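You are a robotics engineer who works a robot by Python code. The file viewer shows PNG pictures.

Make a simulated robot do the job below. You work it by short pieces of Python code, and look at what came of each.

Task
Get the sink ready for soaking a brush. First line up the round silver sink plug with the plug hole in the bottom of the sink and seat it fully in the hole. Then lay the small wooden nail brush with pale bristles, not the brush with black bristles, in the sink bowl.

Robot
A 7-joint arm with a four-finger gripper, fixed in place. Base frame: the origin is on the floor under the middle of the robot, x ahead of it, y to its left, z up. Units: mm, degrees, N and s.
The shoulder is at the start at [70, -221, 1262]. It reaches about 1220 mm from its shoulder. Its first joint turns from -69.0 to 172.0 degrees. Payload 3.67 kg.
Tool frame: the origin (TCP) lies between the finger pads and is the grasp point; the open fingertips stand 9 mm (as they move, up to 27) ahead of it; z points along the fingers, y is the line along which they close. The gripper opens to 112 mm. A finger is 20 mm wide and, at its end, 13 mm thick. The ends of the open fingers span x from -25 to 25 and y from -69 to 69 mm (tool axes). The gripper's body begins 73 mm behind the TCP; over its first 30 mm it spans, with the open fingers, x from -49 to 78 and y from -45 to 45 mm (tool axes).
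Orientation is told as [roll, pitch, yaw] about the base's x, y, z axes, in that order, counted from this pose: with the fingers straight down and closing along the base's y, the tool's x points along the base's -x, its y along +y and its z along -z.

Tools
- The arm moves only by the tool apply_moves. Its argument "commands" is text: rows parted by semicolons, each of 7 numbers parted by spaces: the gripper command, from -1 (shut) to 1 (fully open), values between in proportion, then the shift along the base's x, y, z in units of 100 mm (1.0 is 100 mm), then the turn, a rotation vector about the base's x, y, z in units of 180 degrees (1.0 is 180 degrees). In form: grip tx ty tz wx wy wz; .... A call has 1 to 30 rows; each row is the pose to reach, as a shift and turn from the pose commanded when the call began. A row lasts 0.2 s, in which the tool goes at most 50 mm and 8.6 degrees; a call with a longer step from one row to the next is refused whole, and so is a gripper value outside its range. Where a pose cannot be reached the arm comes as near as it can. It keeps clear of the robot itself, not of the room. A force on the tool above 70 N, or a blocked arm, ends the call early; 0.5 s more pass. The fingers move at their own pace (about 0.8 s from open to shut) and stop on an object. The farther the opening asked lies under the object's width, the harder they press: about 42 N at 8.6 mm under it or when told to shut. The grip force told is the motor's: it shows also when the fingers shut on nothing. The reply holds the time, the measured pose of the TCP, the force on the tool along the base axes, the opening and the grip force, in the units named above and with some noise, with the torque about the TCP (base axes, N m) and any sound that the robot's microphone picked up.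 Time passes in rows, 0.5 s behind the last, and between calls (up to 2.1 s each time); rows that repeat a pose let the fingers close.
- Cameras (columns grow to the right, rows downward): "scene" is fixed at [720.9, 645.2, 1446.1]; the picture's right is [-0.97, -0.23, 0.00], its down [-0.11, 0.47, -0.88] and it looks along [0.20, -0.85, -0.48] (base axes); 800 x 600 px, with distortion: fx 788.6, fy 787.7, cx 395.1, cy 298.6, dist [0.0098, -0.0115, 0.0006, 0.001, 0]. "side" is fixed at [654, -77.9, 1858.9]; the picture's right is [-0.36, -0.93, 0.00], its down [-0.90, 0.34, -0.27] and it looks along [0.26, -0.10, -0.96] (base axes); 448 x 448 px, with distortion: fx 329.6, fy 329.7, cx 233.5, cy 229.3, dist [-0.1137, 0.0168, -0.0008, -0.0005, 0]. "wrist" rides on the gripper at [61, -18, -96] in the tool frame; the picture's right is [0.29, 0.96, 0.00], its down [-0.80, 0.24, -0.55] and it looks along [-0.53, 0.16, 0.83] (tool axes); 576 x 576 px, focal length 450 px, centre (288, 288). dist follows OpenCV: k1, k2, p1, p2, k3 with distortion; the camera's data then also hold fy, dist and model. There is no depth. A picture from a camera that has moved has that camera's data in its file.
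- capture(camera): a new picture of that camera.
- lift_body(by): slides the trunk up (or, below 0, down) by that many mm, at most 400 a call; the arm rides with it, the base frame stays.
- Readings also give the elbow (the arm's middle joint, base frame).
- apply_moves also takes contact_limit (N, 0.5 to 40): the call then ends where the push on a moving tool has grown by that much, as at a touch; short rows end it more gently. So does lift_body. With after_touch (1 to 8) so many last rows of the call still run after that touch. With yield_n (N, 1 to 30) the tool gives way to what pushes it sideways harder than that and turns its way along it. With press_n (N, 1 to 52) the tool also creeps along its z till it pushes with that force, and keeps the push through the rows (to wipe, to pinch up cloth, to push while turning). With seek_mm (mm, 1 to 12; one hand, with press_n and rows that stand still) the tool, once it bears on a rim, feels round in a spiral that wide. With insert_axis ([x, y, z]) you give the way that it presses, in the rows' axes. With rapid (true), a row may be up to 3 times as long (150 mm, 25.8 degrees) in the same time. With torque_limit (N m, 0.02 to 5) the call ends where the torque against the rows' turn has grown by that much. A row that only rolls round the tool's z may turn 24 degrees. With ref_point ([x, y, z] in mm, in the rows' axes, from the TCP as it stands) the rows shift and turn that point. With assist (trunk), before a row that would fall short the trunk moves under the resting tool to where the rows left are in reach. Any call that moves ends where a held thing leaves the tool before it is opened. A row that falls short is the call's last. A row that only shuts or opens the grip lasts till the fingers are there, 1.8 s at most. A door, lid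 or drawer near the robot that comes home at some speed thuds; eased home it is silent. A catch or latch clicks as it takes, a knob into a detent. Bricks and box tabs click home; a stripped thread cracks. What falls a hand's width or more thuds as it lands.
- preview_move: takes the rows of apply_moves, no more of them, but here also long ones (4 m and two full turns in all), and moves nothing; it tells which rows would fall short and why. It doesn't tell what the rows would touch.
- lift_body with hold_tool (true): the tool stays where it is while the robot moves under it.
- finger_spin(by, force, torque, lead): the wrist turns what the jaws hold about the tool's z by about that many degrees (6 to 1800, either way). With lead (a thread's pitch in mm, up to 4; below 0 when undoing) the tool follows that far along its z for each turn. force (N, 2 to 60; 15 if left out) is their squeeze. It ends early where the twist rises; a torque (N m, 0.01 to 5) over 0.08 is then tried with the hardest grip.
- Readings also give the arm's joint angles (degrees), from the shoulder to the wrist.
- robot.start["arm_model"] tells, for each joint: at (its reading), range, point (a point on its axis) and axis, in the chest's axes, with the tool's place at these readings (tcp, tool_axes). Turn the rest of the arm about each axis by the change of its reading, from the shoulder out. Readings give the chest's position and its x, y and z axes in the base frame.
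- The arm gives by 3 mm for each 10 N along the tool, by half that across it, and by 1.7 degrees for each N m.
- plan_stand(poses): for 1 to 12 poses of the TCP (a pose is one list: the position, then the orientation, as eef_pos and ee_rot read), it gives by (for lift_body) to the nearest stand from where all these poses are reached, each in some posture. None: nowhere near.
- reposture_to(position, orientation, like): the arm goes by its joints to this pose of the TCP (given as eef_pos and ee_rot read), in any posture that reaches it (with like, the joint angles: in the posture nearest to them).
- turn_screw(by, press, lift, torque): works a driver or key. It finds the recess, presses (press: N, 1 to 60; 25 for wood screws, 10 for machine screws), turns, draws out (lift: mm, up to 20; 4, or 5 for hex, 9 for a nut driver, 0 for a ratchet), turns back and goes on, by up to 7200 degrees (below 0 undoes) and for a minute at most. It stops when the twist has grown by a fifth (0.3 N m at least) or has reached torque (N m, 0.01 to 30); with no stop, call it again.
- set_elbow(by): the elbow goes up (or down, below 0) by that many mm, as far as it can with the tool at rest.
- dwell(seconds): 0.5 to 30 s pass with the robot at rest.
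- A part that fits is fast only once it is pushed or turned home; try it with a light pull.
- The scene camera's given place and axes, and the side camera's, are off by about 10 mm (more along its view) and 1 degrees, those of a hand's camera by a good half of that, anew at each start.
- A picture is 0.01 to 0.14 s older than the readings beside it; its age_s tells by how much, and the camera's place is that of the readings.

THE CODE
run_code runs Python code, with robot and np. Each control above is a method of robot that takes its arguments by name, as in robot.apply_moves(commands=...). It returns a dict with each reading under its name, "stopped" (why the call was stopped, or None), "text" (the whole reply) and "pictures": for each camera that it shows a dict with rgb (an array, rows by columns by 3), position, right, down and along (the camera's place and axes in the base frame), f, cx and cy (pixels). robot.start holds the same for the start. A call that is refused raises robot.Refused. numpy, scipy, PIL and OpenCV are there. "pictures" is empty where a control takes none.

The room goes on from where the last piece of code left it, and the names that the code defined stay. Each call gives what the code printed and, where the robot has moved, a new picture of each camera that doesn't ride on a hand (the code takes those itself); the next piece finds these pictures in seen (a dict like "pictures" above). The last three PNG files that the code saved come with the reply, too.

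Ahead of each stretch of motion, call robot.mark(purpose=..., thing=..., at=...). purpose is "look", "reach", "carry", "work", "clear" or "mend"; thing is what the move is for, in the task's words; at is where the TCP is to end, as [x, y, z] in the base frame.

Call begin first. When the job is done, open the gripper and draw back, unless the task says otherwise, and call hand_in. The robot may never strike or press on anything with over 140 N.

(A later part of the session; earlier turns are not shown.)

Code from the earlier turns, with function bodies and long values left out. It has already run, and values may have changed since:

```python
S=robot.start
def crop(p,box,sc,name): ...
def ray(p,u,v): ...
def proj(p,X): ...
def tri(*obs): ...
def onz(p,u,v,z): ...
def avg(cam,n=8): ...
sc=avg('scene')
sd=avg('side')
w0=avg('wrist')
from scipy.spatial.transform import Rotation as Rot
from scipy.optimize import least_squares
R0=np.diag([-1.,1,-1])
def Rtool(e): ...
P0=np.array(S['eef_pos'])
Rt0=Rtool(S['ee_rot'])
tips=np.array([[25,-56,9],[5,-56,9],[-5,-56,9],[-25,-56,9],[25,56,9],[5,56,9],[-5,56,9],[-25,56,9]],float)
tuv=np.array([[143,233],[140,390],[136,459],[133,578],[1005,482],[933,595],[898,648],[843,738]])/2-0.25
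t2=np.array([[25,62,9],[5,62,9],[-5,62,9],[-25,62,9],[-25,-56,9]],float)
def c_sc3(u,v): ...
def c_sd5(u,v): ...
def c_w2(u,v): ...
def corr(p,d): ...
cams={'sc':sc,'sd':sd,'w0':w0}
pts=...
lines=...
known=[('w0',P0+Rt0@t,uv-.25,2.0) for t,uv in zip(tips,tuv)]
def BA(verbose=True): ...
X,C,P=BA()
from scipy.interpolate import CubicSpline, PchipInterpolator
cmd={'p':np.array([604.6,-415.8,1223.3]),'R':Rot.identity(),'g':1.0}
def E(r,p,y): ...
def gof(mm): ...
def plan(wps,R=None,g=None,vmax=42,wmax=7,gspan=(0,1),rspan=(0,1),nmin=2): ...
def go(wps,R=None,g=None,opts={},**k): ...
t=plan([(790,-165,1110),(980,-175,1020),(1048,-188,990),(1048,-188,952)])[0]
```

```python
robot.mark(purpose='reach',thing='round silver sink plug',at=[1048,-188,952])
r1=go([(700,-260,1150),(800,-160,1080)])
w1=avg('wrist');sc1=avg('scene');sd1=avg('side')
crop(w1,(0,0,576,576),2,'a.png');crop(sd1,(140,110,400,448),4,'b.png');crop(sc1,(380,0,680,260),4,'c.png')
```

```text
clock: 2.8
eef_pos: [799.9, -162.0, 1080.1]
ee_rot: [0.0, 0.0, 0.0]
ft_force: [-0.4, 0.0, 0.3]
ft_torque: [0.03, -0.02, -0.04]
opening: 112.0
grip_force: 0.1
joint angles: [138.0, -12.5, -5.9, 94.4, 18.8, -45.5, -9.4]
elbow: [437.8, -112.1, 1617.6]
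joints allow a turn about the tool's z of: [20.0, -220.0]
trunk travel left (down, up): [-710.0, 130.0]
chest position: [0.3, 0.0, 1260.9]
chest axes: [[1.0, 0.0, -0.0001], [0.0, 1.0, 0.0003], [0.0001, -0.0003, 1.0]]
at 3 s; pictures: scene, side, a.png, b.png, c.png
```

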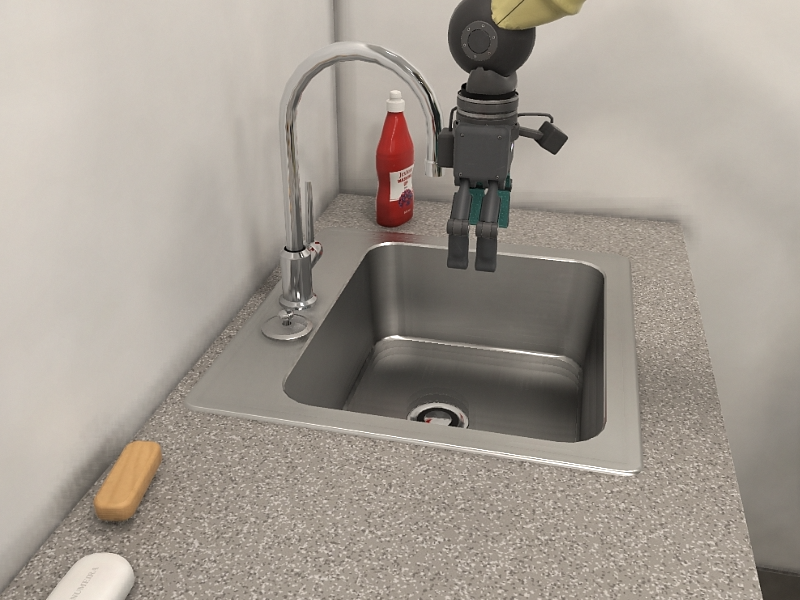

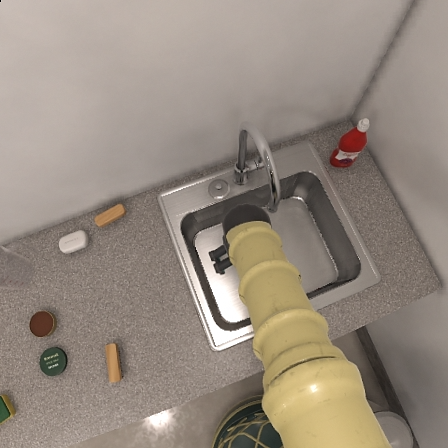

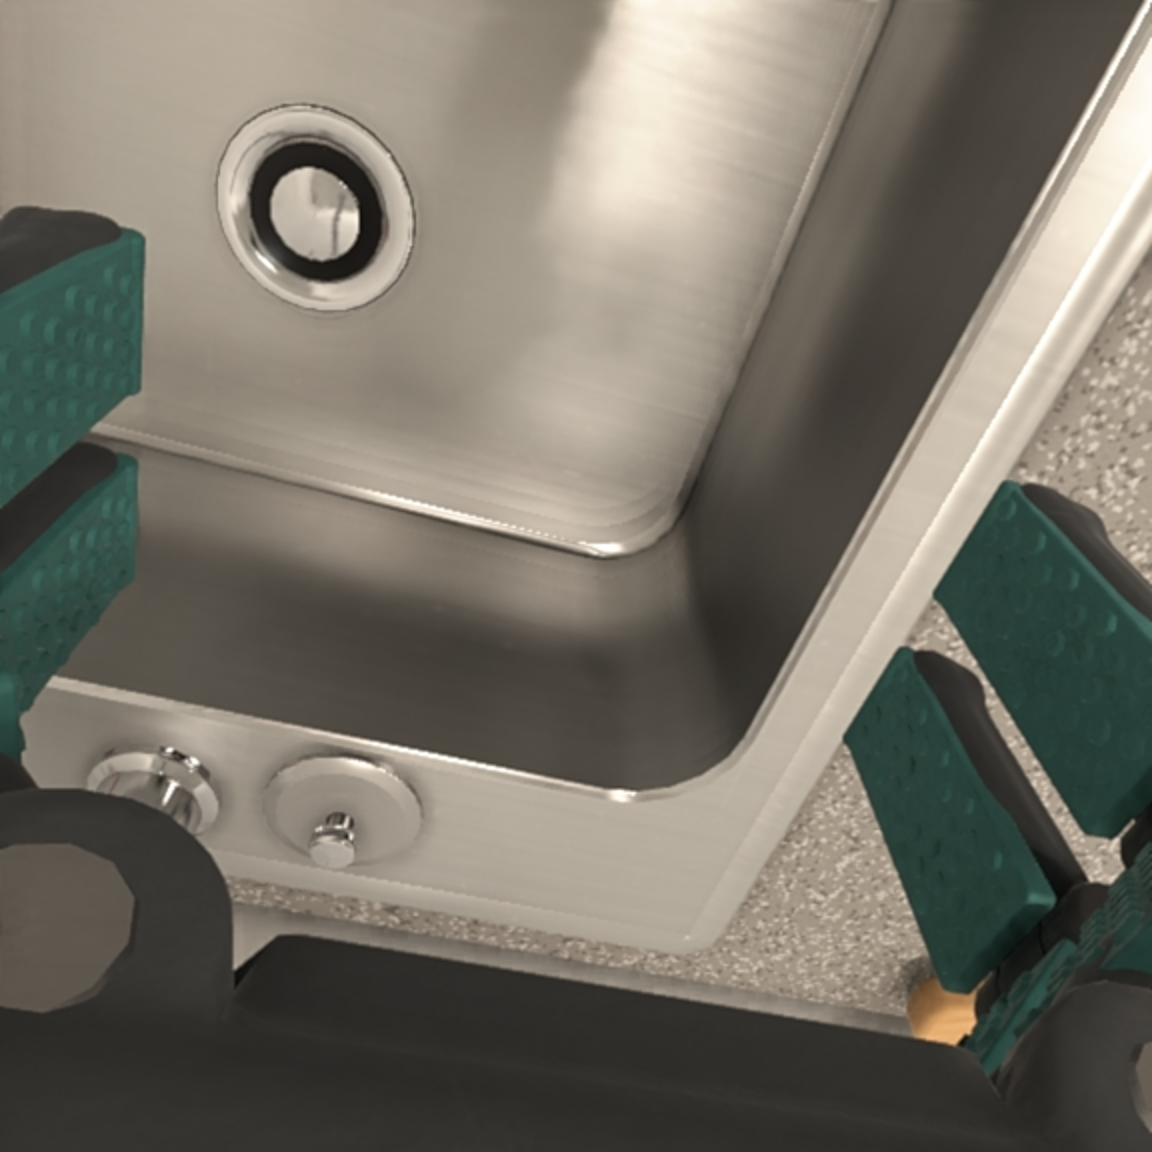

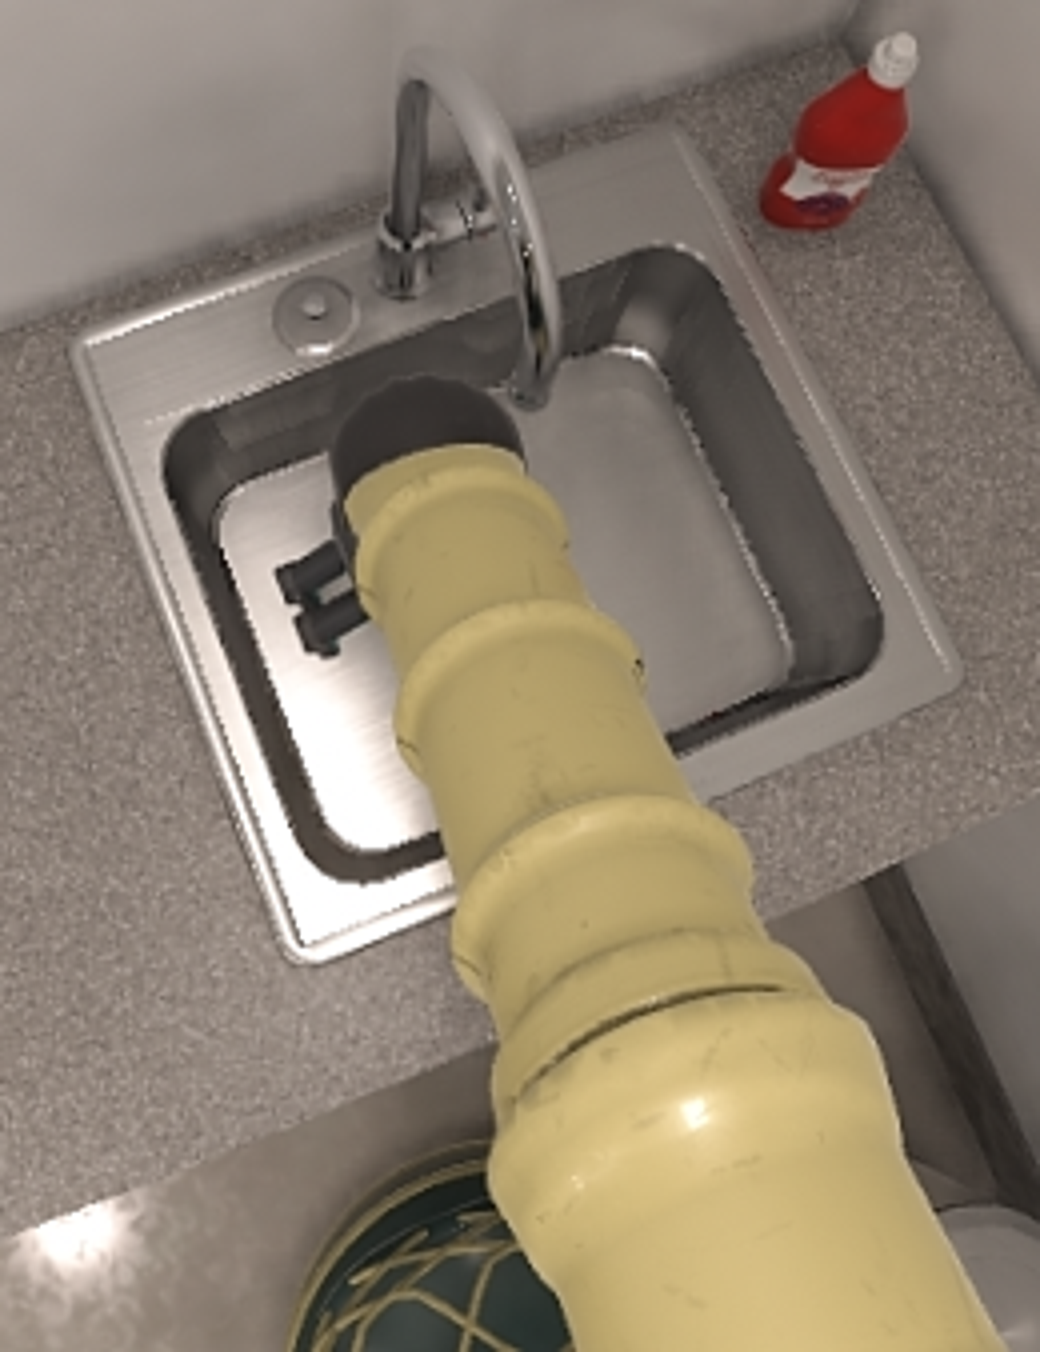

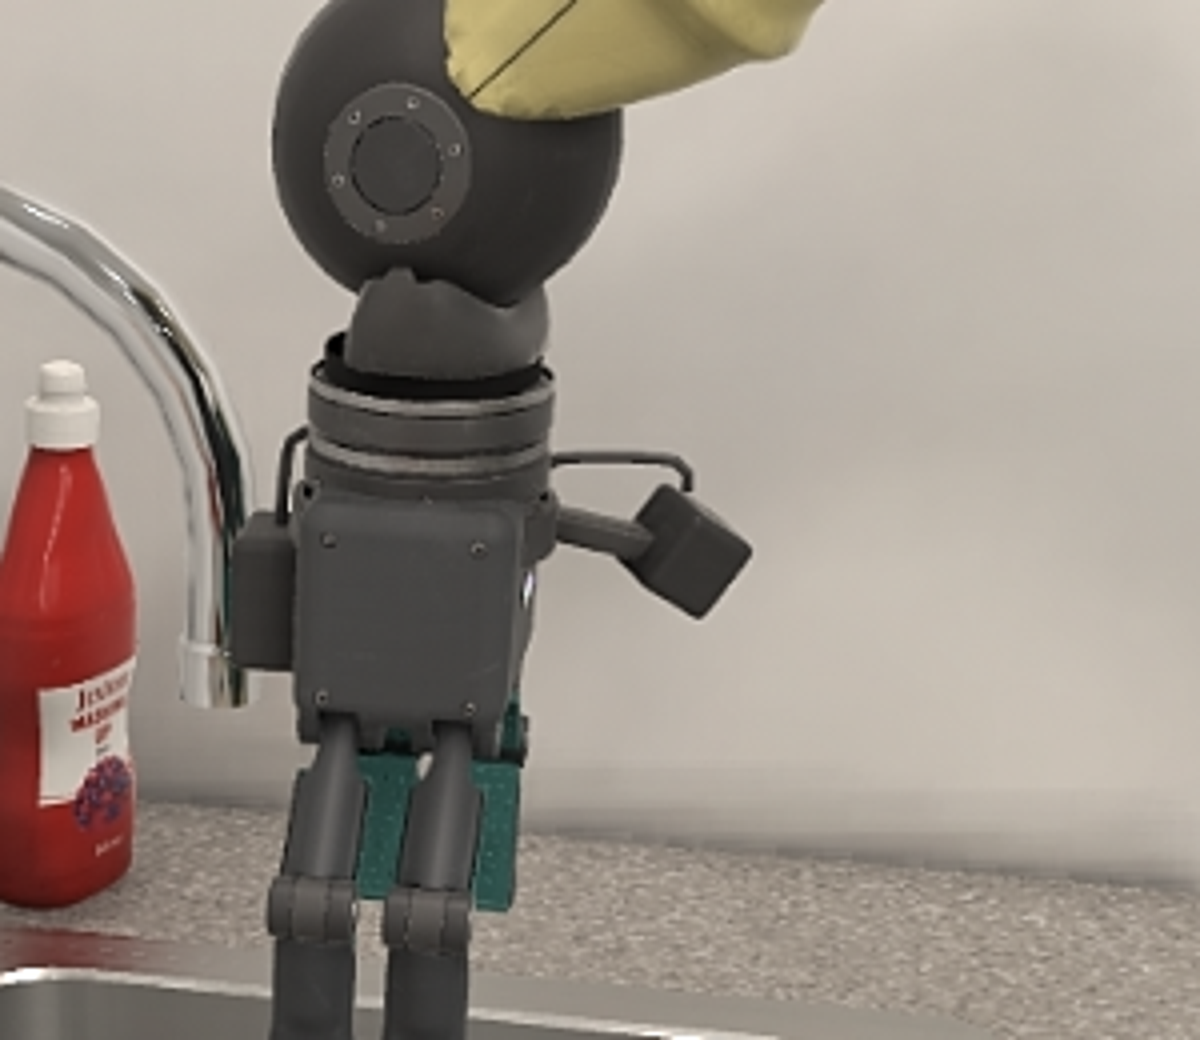

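```python
crop(w1,(120,365,225,445),10,'a.png');crop(w1,(98,42,218,166),8,'b.png');crop(sc1,(430,200,530,290),10,'c.png')
print(proj(corr(w1,X[12:18]),np.array([P['knob'],P['disc'],P['drain']])))
print(w1['position'])
```

```text
[[164.24514917 422.78377926]
 [170.34314433 402.14432205]
 [157.52474205 100.82383971]]
[ 740.9 -180.  1178.4]
at 3 s; pictures: a.png, b.png, c.png
```

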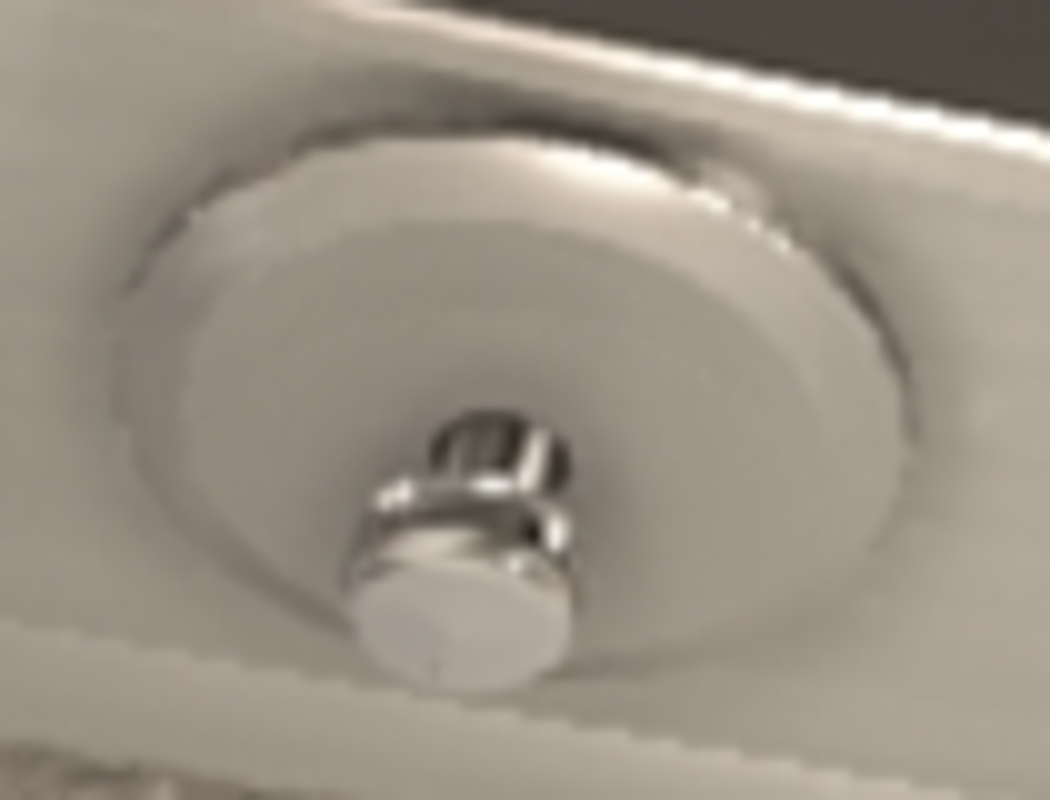

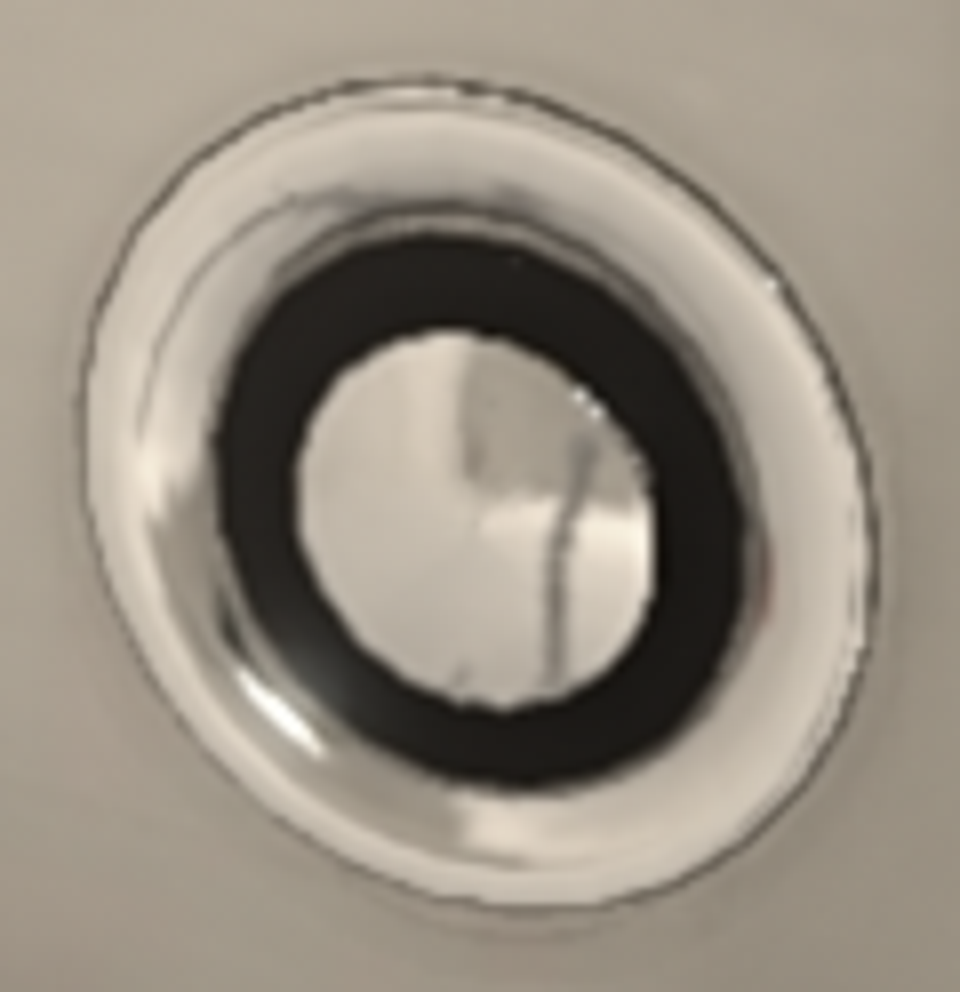

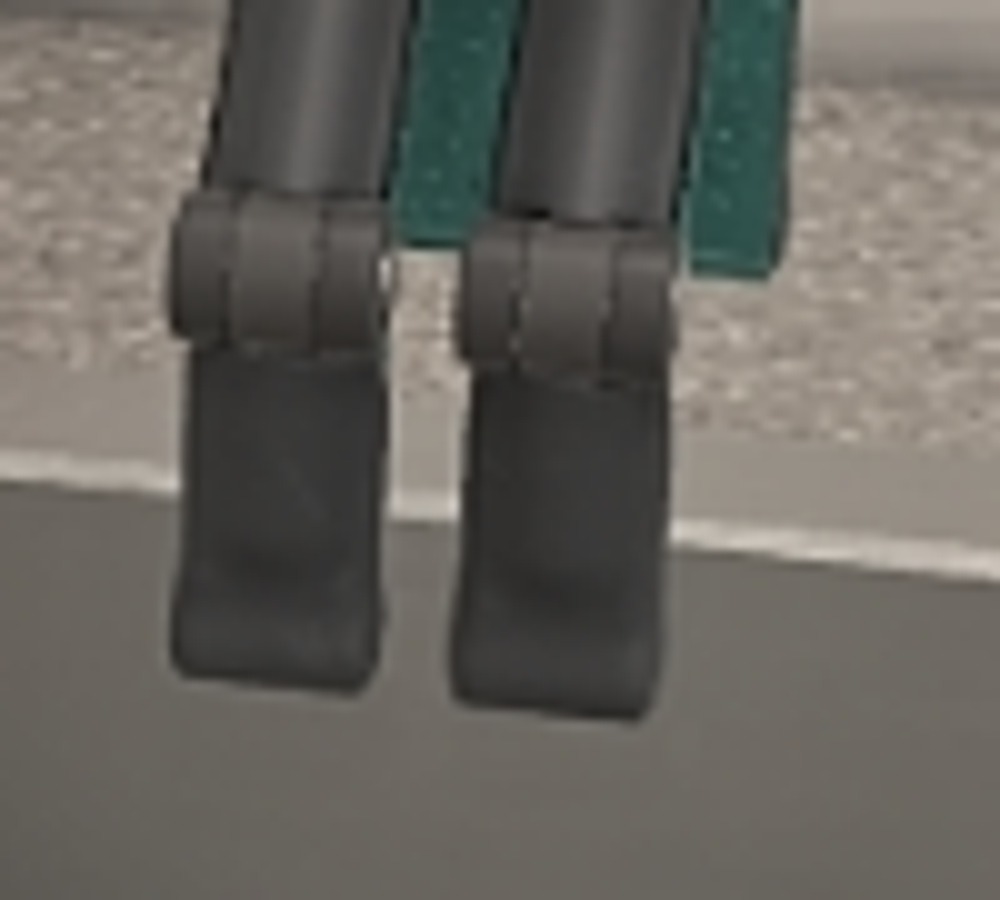

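```python
def cc(x0,y0,s): return lambda u,v:(x0+u/s-.5,y0+v/s-.5)
def circ(p,uvs,z):
    Q=[]
    for uv in uvs:
        o,d=ray(p,*uv);Q.append((o+d*(z-o[2])/d[2])[:2])
    Q=np.array(Q);s=np.linalg.lstsq(np.c_[2*Q,np.ones(len(Q))],(Q**2).sum(1),rcond=None)[0]
    r=np.sqrt(s[2]+s[0]**2+s[1]**2)
    return np.array([s[0],s[1],z]),round(2*r,1),np.std(np.linalg.norm(Q-s[:2],axis=1)).round(2)
OFF=np.array([60.5,-18.4,-96.6])
w1['position']=(w1['position']+ (np.array([800,-160,1080])+np.array(r1['eef_pos']))+2*R0@OFF)/3
cams['w1']=w1;c1=corr(w1,X[12:18])
a=cc(120,365,10);b=cc(98,42,8);c=cc(430,200,10)
knob1=[a(352,610),a(400,568),a(470,558),a(540,585),a(573,630),a(540,680),a(470,690),a(390,668)]
disc1=[a(112,370),a(190,205),a(430,128),a(650,150),a(850,285),a(915,430),a(830,590),a(640,670),a(300,615),a(170,510)]
dr1=[b(82,430),b(130,240),b(280,110),b(430,80),b(600,135),b(780,290),b(875,560),b(820,770),b(680,885),b(540,908),b(330,850),b(160,680)]
blk1=[b(218,450),b(270,300),b(430,233),b(600,290),b(720,440),b(742,560),b(680,720),b(520,787),b(350,730),b(250,600)]
for n,uv,z in (('knob',knob1,938),('disc',disc1,917),('drain',dr1,741)):
    ce=circ(c1,uv,z);print(n,ce);pts[n]['w1']=tuple(proj(c1,ce[0])[0])
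print(circ(c1,blk1,738))
pts['stem']={'w1':a(500,462),'sc':(286.2,323),'w0':(349.3,455.3)}
P1=np.array([800,-161,1080.])
for x,uv in zip((-25,-5,5,25),((168,676),(376,694),(450,700),(656,718))):
    known.append(('sc',P1+R0@np.array([x*.97,66,8]),np.array(c(*uv)),1.5))
lines['xb'][2].extend([('w1',c_w2(100,686)),('w1',c_w2(560,782))])
lines['yl'][2].extend([('w1',c_w2(770,700)),('w1',c_w2(1100,80))])
lines['xw'][2].extend([('w1',c_w2(300,910)),('w1',c_w2(860,1007))])
X,C,P=BA()
```

```text
knob (array([1050.37611631, -185.18895688,  938.        ]), np.float64(17.0), np.float64(0.29))
disc (array([1048.93313625, -185.68878212,  917.        ]), np.float64(67.6), np.float64(0.35))
drain (array([ 859.76524309, -262.97112925,  741.        ]), np.float64(89.8), np.float64(0.38))
(array([ 860.53558972, -263.85935717,  738.        ]), np.float64(60.4), np.float64(0.31))
rms 0.47 max 1.66
[[12.16 12.14 -9.38  0.36  0.05 -0.25]
 [ 1.34  1.04  5.91  0.66  0.14  0.78]
 [ 3.01  0.38 -1.8  -0.14  0.23  0.31]]
yaw,zrim,zc [1.000e-01 9.099e+02 9.087e+02] [0.2 1.8 2.3] {'xb': np.float64(1013.8), 'xf': np.float64(641.9), 'yr': np.float64(-493.4), 'yl': np.float64(-33.9), 'xc': np.float64(513.6), 'xw': np.float64(1133.5)}
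knob [1051.8 -185.7  936.9] [2.5 1.3 2. ]
disc [1051.3 -185.9  915.1] [2.4 1.4 2.1]
drain [ 859.8 -263.3  738.2] [2.  2.  3.4]
bottle [1000.1 -584.3 1135.2] [2.8 3.9 2.7]
corner [1134.1 -693.3  909.8] [4.7 6.1 4.6]
spout [ 875.5 -264.1 1114.4] [1.5 2.2 1.8]
tapbase [1062.9 -263.   914.4] [2.6 2.  2.4]
stem [1051.4 -186.   920.6] [2.5 1.4 2. ]
at 3 s; pictures: none, as the robot has not moved
```

```python
robot.mark(purpose='reach',thing='round silver sink plug',at=[1051,-186,951])
r2=go([(950,-162,1030),(1050,-184,980)],g=gof(46),gspan=(0,.55),vmax=38)
w2=avg('wrist');sc2=avg('scene');sd2=avg('side')
crop(w2,(0,0,576,576),2,'a.png');crop(sd2,(170,100,330,260),6,'b.png');crop(sc2,(220,220,350,350),8,'c.png')
print(w2['position'])
```

```text
clock: 5.3
eef_pos: [1049.7, -184.3, 982.1]
ee_rot: [0.1, 0.2, -0.2]
ft_force: [0.2, 0.6, 0.3]
ft_torque: [0.0, 0.0, 0.03]
opening: 45.3
grip_force: 0.1
joint angles: [101.5, -5.4, -11.5, 31.8, 13.3, -70.5, -1.5]
elbow: [582.5, -178.4, 1331.3]
joints allow a turn about the tool's z of: [180.0, -180.0]
trunk travel left (down, up): [-710.0, 130.0]
chest position: [0.2, 0.3, 1260.9]
chest axes: [[1.0, 0.0, -0.0001], [0.0, 1.0, 0.0001], [0.0001, -0.0001, 1.0]]
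[ 987.8 -202.5 1078.3]
at 5 s; pictures: scene, side, a.png, b.png, c.png
```

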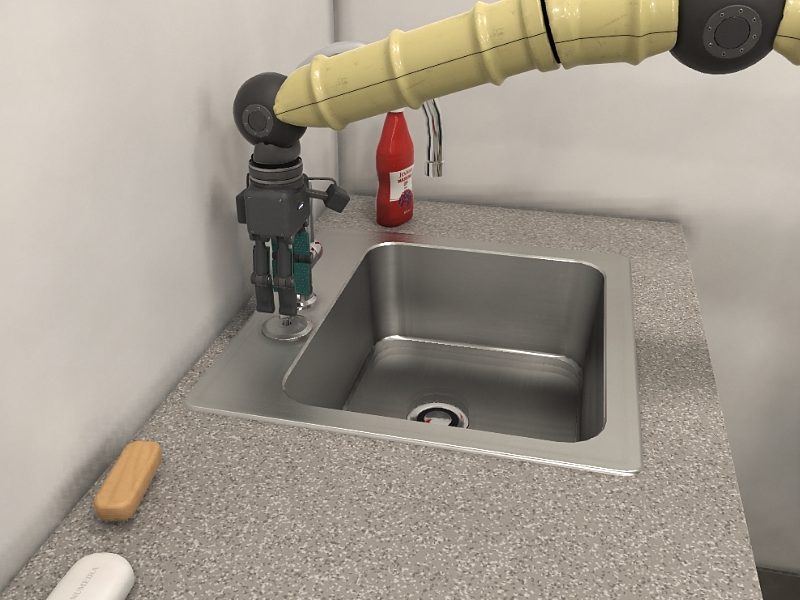

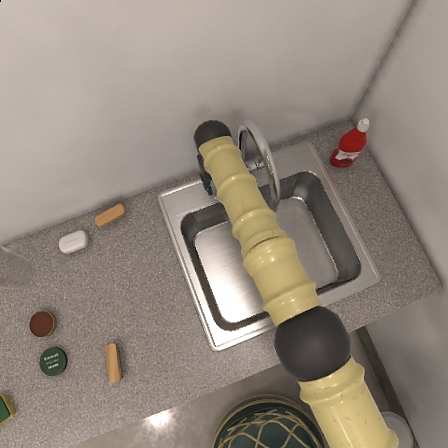

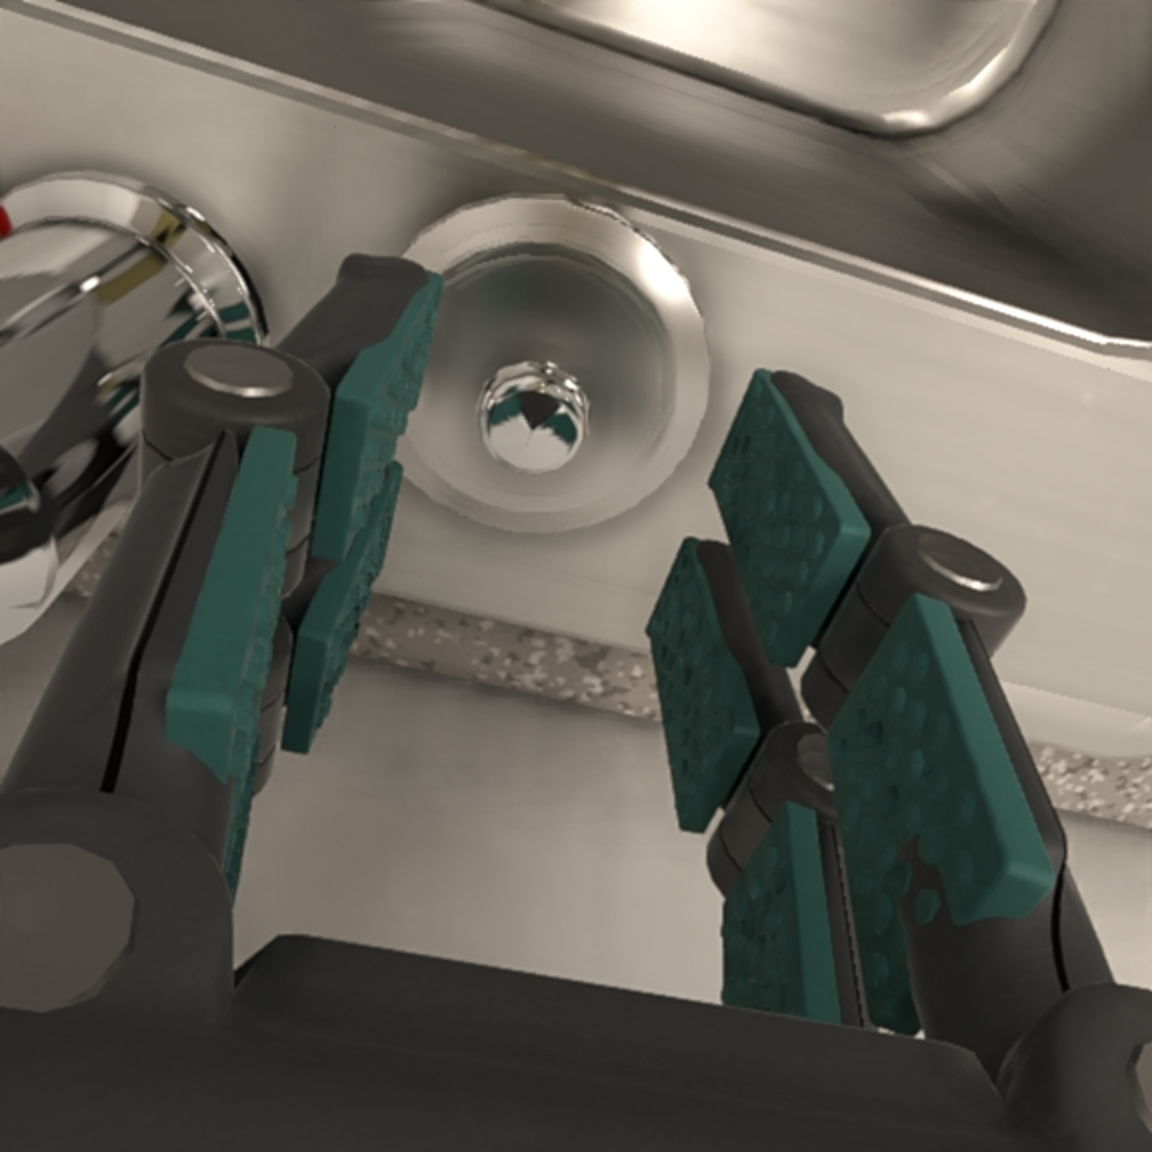

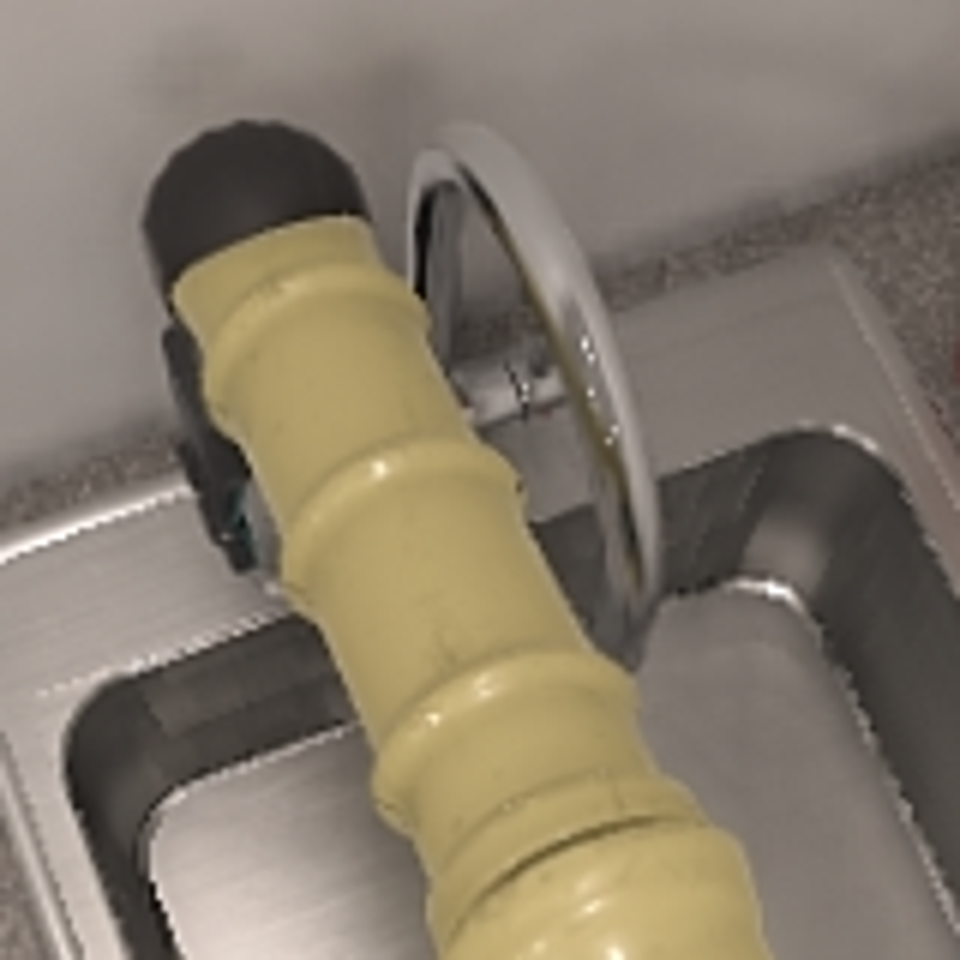

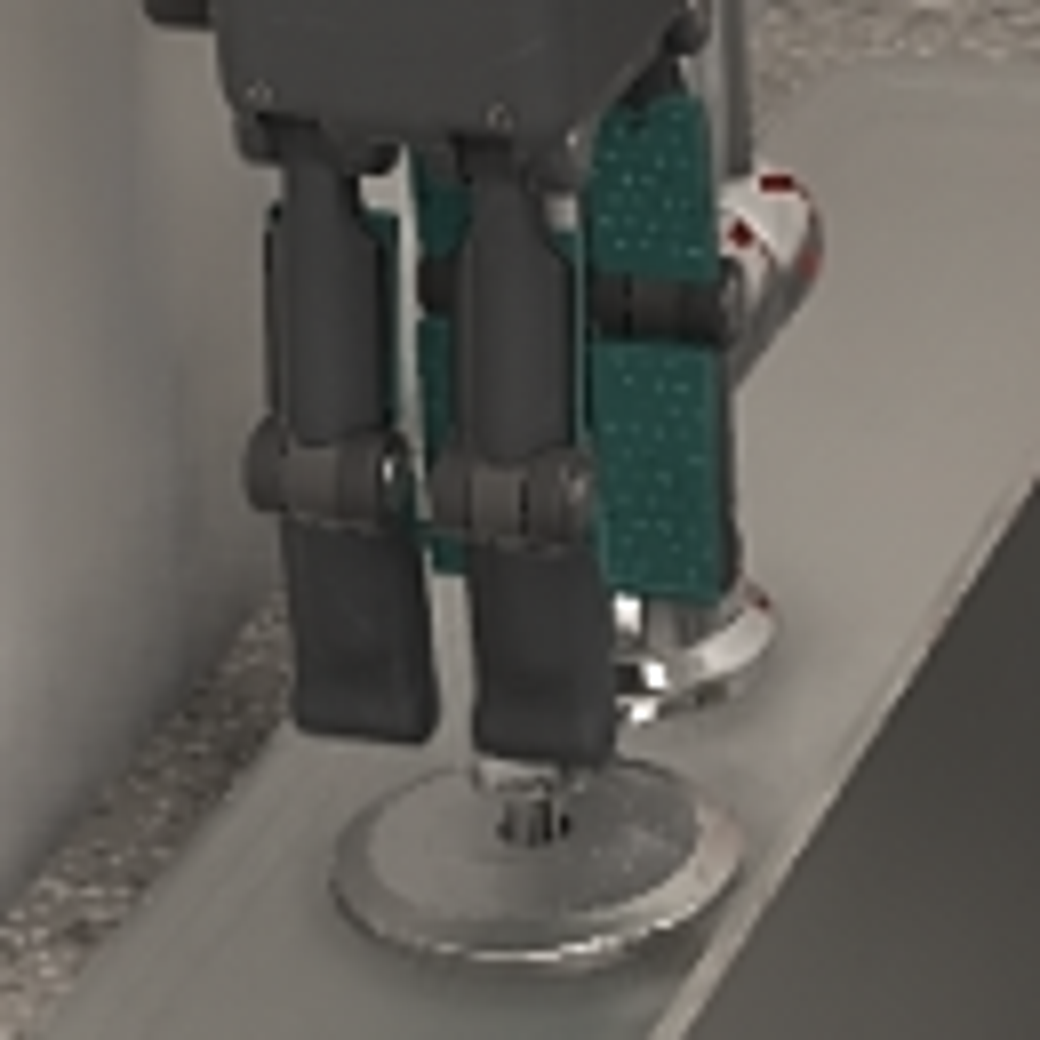

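```python
cams['w2']=w2;c2=corr(w2,X[12:18])
disc2=[c_w2(*q) for q in [(410,250),(470,205),(550,193),(640,222),(695,295),(710,380),(680,465),(620,515),(545,533),(470,518),(410,478)]]
knob2=[c_w2(*q) for q in [(485,425),(500,396),(535,388),(570,400),(584,432),(568,462),(533,473),(498,458)]]
for n,uv,z in (('knob',knob2,937),('disc',disc2,915)):
    ce=circ(c2,uv,z);print(n,ce);pts[n]['w2']=tuple(proj(c2,ce[0])[0])
lines['xb'][2].extend([('w2',c_w2(100,33)),('w2',c_w2(1000,325))])
lines['xw'][2].extend([('w2',c_w2(370,662)),('w2',c_w2(640,718)),('w2',c_w2(1130,823))])
X,C,P=BA()
P2=np.array([1049.5,-184.2,981.3]);Rt2=Rtool([.05,.1,-.1])
# finger tip corners in tool frame from wrist picture
def ony(p,uv,Pt,Rt,y):
    o,d=ray(p,*uv);o=Rt.T@(o-Pt);d=Rt.T@d;return (o+d*(y-o[1])/d[1]).round(1)
def ontz(p,uv,Pt,Rt,z):
    o,d=ray(p,*uv);o=Rt.T@(o-Pt);d=Rt.T@d;return (o+d*(z-o[2])/d[2]).round(1)
for uv in [(757,369),(708,482),(685,539),(646,632),(443,277),(403,465)]:
    print(ontz(C['w2'],c_w2(*uv),P2,Rt2,26))
c=cc(220,220,8)
for uv,y in [((298,730),32),((428,742),32),((476,752),32),((606,765),32),((718,603),-23),((432,573),-23)]: print(ony(C['sc'],c(*uv),P2,Rt2,y))
print('knob in tool',Rt2.T@(P['knob']-P2),Rt2.T@(P['stem']-P2))
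```

```text
knob (array([1050.48583039, -186.9335277 ,  937.        ]), np.float64(16.6), np.float64(0.24))
disc (array([1050.16803439, -186.9353782 ,  915.        ]), np.float64(67.6), np.float64(0.42))
rms 0.49 max 1.59
[[10.59 11.74 -8.07  0.34  0.17 -0.26]
 [ 1.4   0.28  6.91  0.6   0.19  0.87]
 [ 3.13  0.69 -1.81 -0.02  0.18  0.41]]
yaw,zrim,zc [  0.  909.4 908.3] [0.2 1.5 2.1] {'xb': np.float64(1013.7), 'xf': np.float64(641.5), 'yr': np.float64(-494.0), 'yl': np.float64(-34.5), 'xc': np.float64(513.2), 'xw': np.float64(1132.8)}
knob [1050.8 -186.8  936.3] [0.8 0.4 1.7]
disc [1050.3 -186.8  914.7] [0.8 0.4 1.7]
drain [ 859.1 -263.7  737.9] [1.4 1.3 2.7]
bottle [ 999.2 -585.  1134.4] [2.2 3.4 2.6]
corner [1132.7 -694.2  909. ] [3.5 5.1 4.3]
spout [ 875.2 -264.7 1114. ] [1.3 2.1 1.8]
tapbase [1062.3 -264.1  913.7] [1.6 1.4 2.1]
stem [1051.  -186.7  920. ] [1.5 0.9 1.7]
[25.7 24.  26. ]
[ 6.5 23.9 26. ]
[-4.3 24.1 26. ]
[-24.   24.1  26. ]
[ 25.7 -22.2  26. ]
[ -4.  -22.3  26. ]
[-25.9  32.   27.3]
[-4.1 32.  26.6]
[ 3.9 32.  27.3]
[25.5 32.  26.8]
[ 25.1 -23.   26.4]
[-24.7 -23.   27.1]
knob in tool [-1.41748953 -2.62595005 44.99776699] [-1.58951494 -2.51450267 61.27882803]
at 5 s; pictures: none, as the robot has not moved
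```

```python
robot.mark(purpose='reach',thing='round silver sink plug',at=[1051.3,-187.4,950])
r=go([(1051.3,-187.4,950)],g=gof(34),vmax=12,opts=dict(contact_limit=6))
def grip(g,n=1):
    r=robot.apply_moves(commands='; '.join(['%.4f 0 0 0 0 0 0'%g]*n));cmd['g']=g;print(r['text']);return r
if not r['stopped']:
    r3=grip(-1)
w3=avg('wrist');sc3=avg('scene')
crop(w3,(0,0,576,576),2,'a.png');crop(sc3,(220,220,350,350),8,'c.png')
```

```text
clock: 7.1
eef_pos: [1051.3, -188.4, 951.0]
ee_rot: [-0.1, 0.1, 0.0]
ft_force: [-0.3, 0.4, 0.1]
ft_torque: [0.0, -0.01, 0.02]
opening: 35.4
grip_force: 0.0
joint angles: [98.6, -5.0, -11.7, 29.4, 12.9, -69.9, -1.3]
elbow: [584.1, -185.3, 1302.4]
joints allow a turn about the tool's z of: [180.0, -180.0]
trunk travel left (down, up): [-710.0, 130.0]
chest position: [0.4, 0.1, 1260.9]
chest axes: [[1.0, 0.0, -0.0002], [0.0, 1.0, 0.0002], [0.0002, -0.0002, 1.0]]
clock: 7.6
eef_pos: [1051.6, -188.5, 950.6]
ee_rot: [-0.1, 0.1, -0.1]
ft_force: [0.6, -0.1, 0.4]
mean force: [-0.24, 0.04, 0.07]
ft_torque: [0.01, -0.04, -0.01]
opening: 17.6
grip_force: 41.9
joint angles: [98.5, -4.9, -11.7, 29.2, 12.9, -70.0, -1.3]
elbow: [589.2, -180.5, 1306.6]
joints allow a turn about the tool's z of: [180.0, -180.0]
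trunk travel left (down, up): [-710.0, 130.0]
chest position: [0.4, 0.1, 1260.9]
chest axes: [[1.0, 0.0, -0.0003], [0.0, 1.0, 0.0002], [0.0003, -0.0002, 1.0]]
at 8 s; pictures: scene, side, a.png, c.png
```

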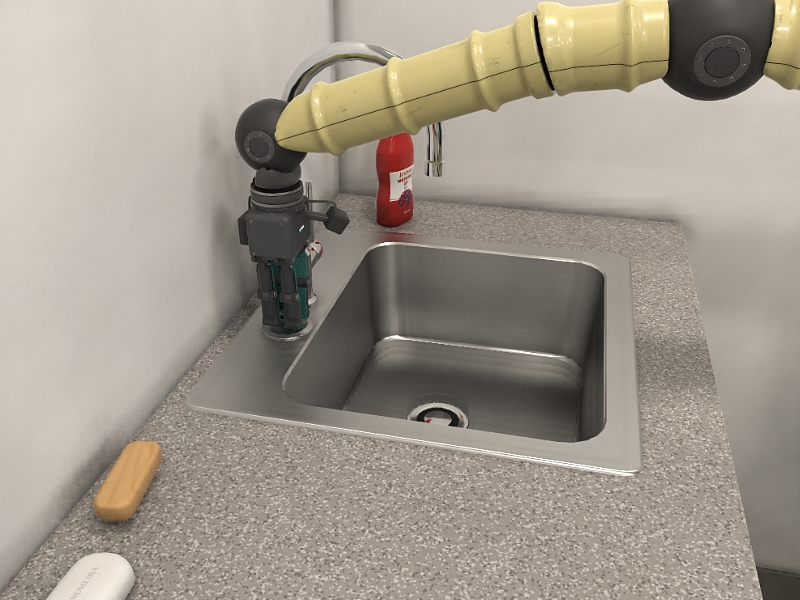

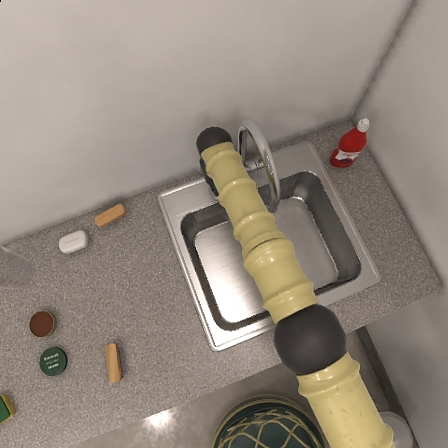

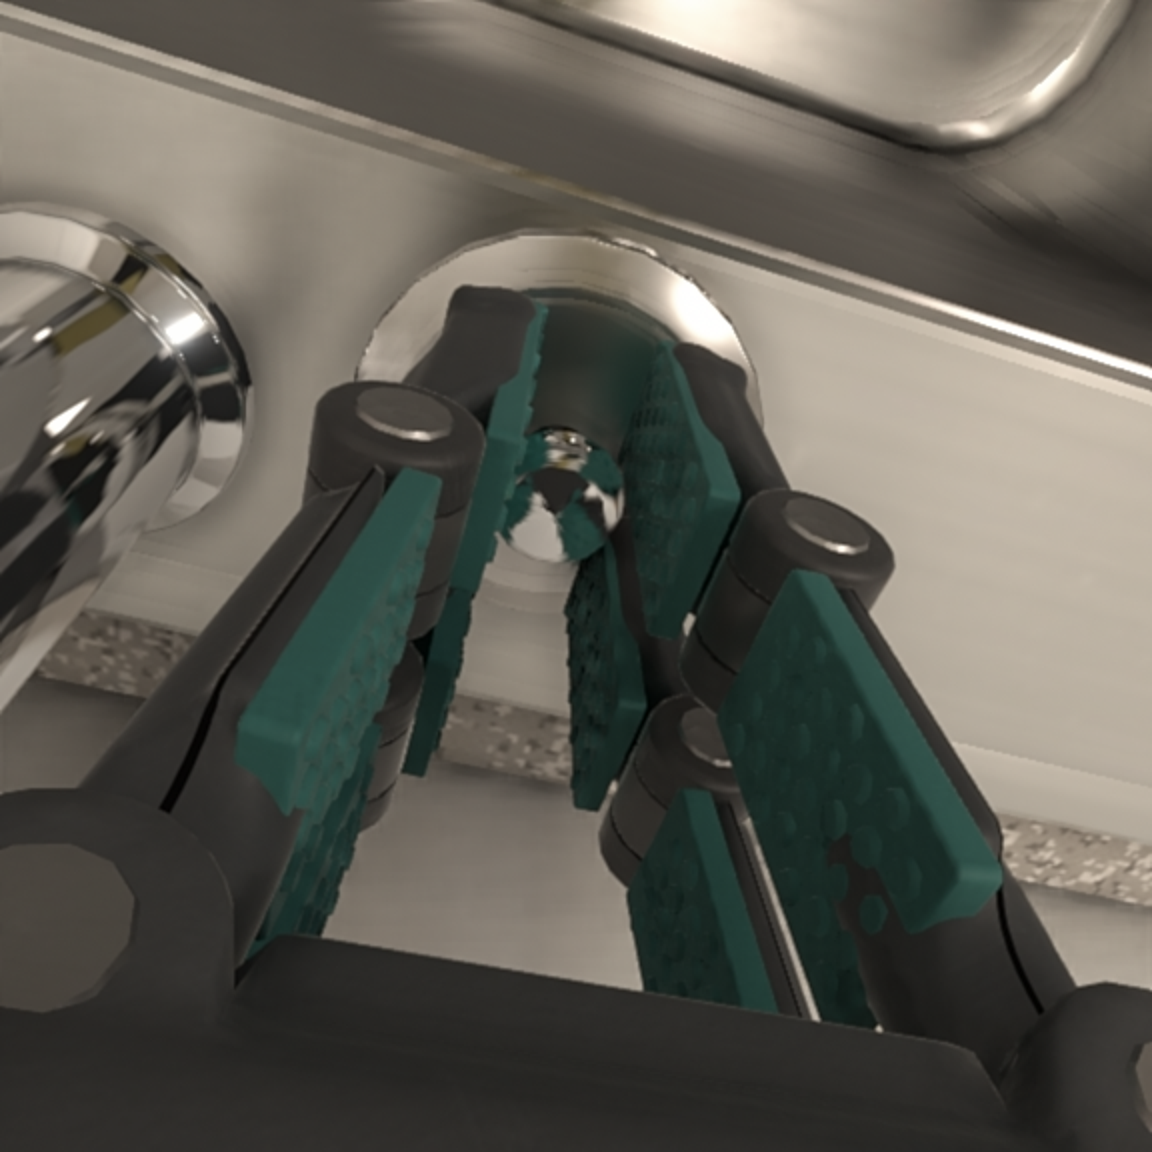

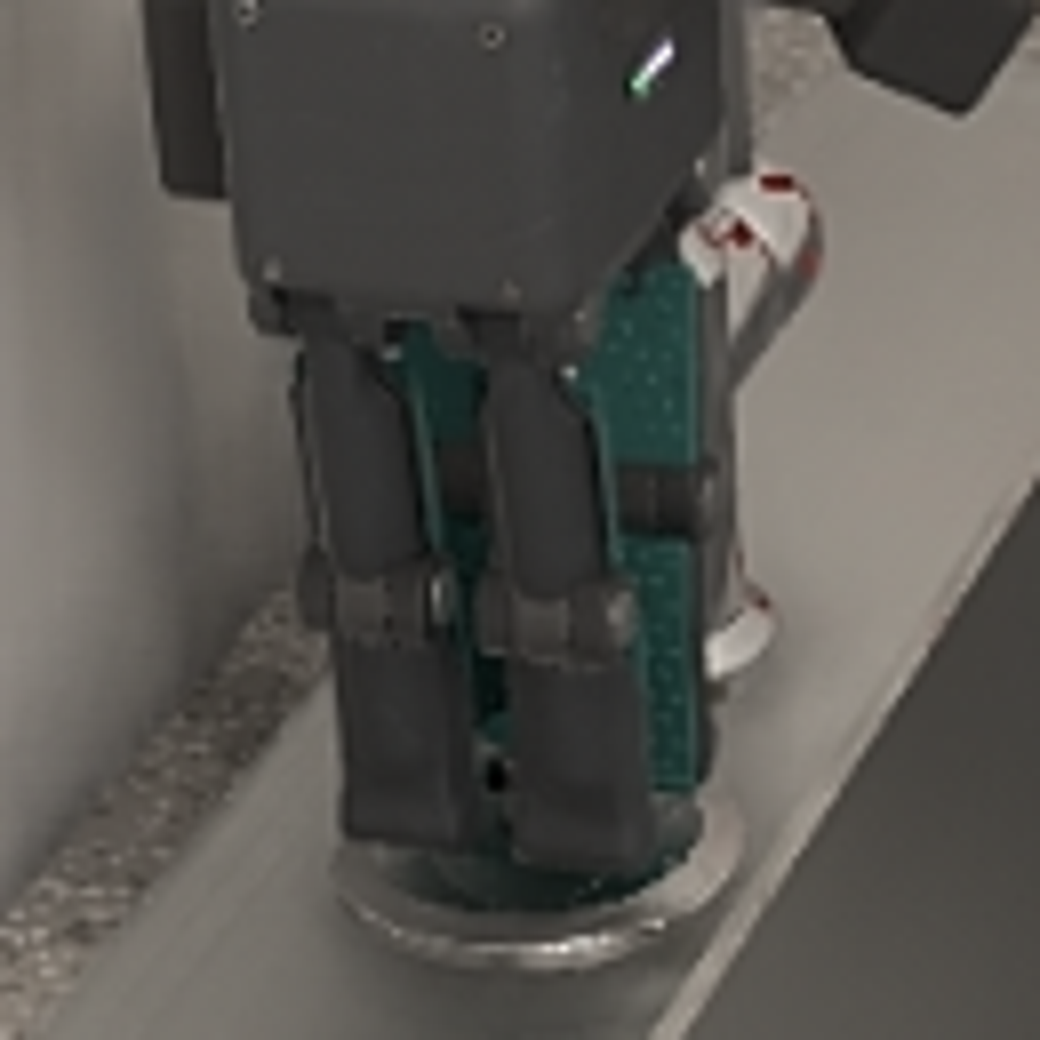

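```python
def forearm(W,sh=np.array([70,-221,1262.])):
    v=sh-W;d=np.linalg.norm(v);u=v/d;n=np.array([0,0,1.])-u*u[2];n/=np.linalg.norm(n)
    a=np.arccos(min(1,(481**2+d*d-521**2)/(2*481*d)))+np.radians(4.2)
    return u*np.cos(a)+n*np.sin(a)
th=np.linspace(0,np.pi,30)
TAP=np.vstack([np.c_[np.full(20,1062.),np.full(20,-264.4),np.linspace(990,1165,20)],np.c_[968.5+93.5*np.cos(th),np.full(30,-264.4),1165+93.5*np.sin(th)],np.c_[np.full(10,875.),np.full(10,-264.4),np.linspace(1165,1115,10)]])
def clear(txt):
    out=[]
    for row in txt.split(';'):
        v=np.array(row.split(),float);p=cmd['p']+v[1:4]*100;R=(Rot.from_rotvec(v[4:]*np.pi)*cmd['R']).as_matrix()@R0
        W=p-221*R[:,2];f=forearm(W)
        A=np.vstack([W+np.outer(np.linspace(0,400,60),f),W+np.outer(np.linspace(0,140,20),R[:,2])])
        out.append((*p.round(),round(np.linalg.norm(A[:,None]-TAP[None],axis=2).min()-45-11)))
    return np.array(out)
wp=[(1040,-184,973),(972,-174,966),(895,-176,875),(860,-208,803),(858,-263.7,790)]
cl=clear(plan(wp,vmax=34)[0]);print(cl)
disc3=[c_w2(*q) for q in [(359,370),(385,312),(440,262),(510,234),(575,229),(650,247),(715,300),(750,360),(762,425)]]
print(circ(corr(w3,X[12:18]),disc3,914.7))
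if cl[:,3].min()>=10:
    robot.mark(purpose='carry',thing='round silver sink plug',at=[859,-264,775])
    r4=go(wp,vmax=34)
    w4=avg('wrist');sc4=avg('scene')
    crop(w4,(0,0,576,576),2,'a.png');crop(sc4,(350,130,560,440),4,'c.png')
```

```text
[[1049. -187.  957.   17.]
 [1042. -185.  972.   19.]
 [1017. -179.  972.   25.]
 [ 985. -175.  968.   30.]
 [ 954. -174.  957.   31.]
 [ 931. -174.  933.   31.]
 [ 913. -175.  906.   31.]
 [ 897. -176.  877.   31.]
 [ 880. -181.  849.   29.]
 [ 867. -193.  822.   29.]
 [ 859. -215.  800.   25.]
 [ 858. -240.  792.   17.]
 [ 858. -256.  790.   14.]
 [ 858. -264.  790.   14.]]
(array([1049.78813528, -187.97580254,  914.7       ]), np.float64(66.2), np.float64(0.16))
clock: 10.8
eef_pos: [857.6, -264.9, 789.9]
ee_rot: [-0.1, 0.1, -0.1]
ft_force: [0.3, -1.2, -0.1]
ft_torque: [0.02, 0.01, -0.03]
opening: 17.6
grip_force: 41.8
joint angles: [108.8, -2.9, -8.8, 77.1, 16.6, -33.1, -14.1]
elbow: [574.8, -199.5, 1395.7]
joints allow a turn about the tool's z of: [190.0, -210.0]
trunk travel left (down, up): [-710.0, 130.0]
chest position: [0.4, -0.1, 1260.7]
chest axes: [[1.0, 0.0001, -0.0002], [-0.0001, 1.0, 0.0004], [0.0002, -0.0004, 1.0]]
at 11 s; pictures: scene, side, a.png, c.png
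```

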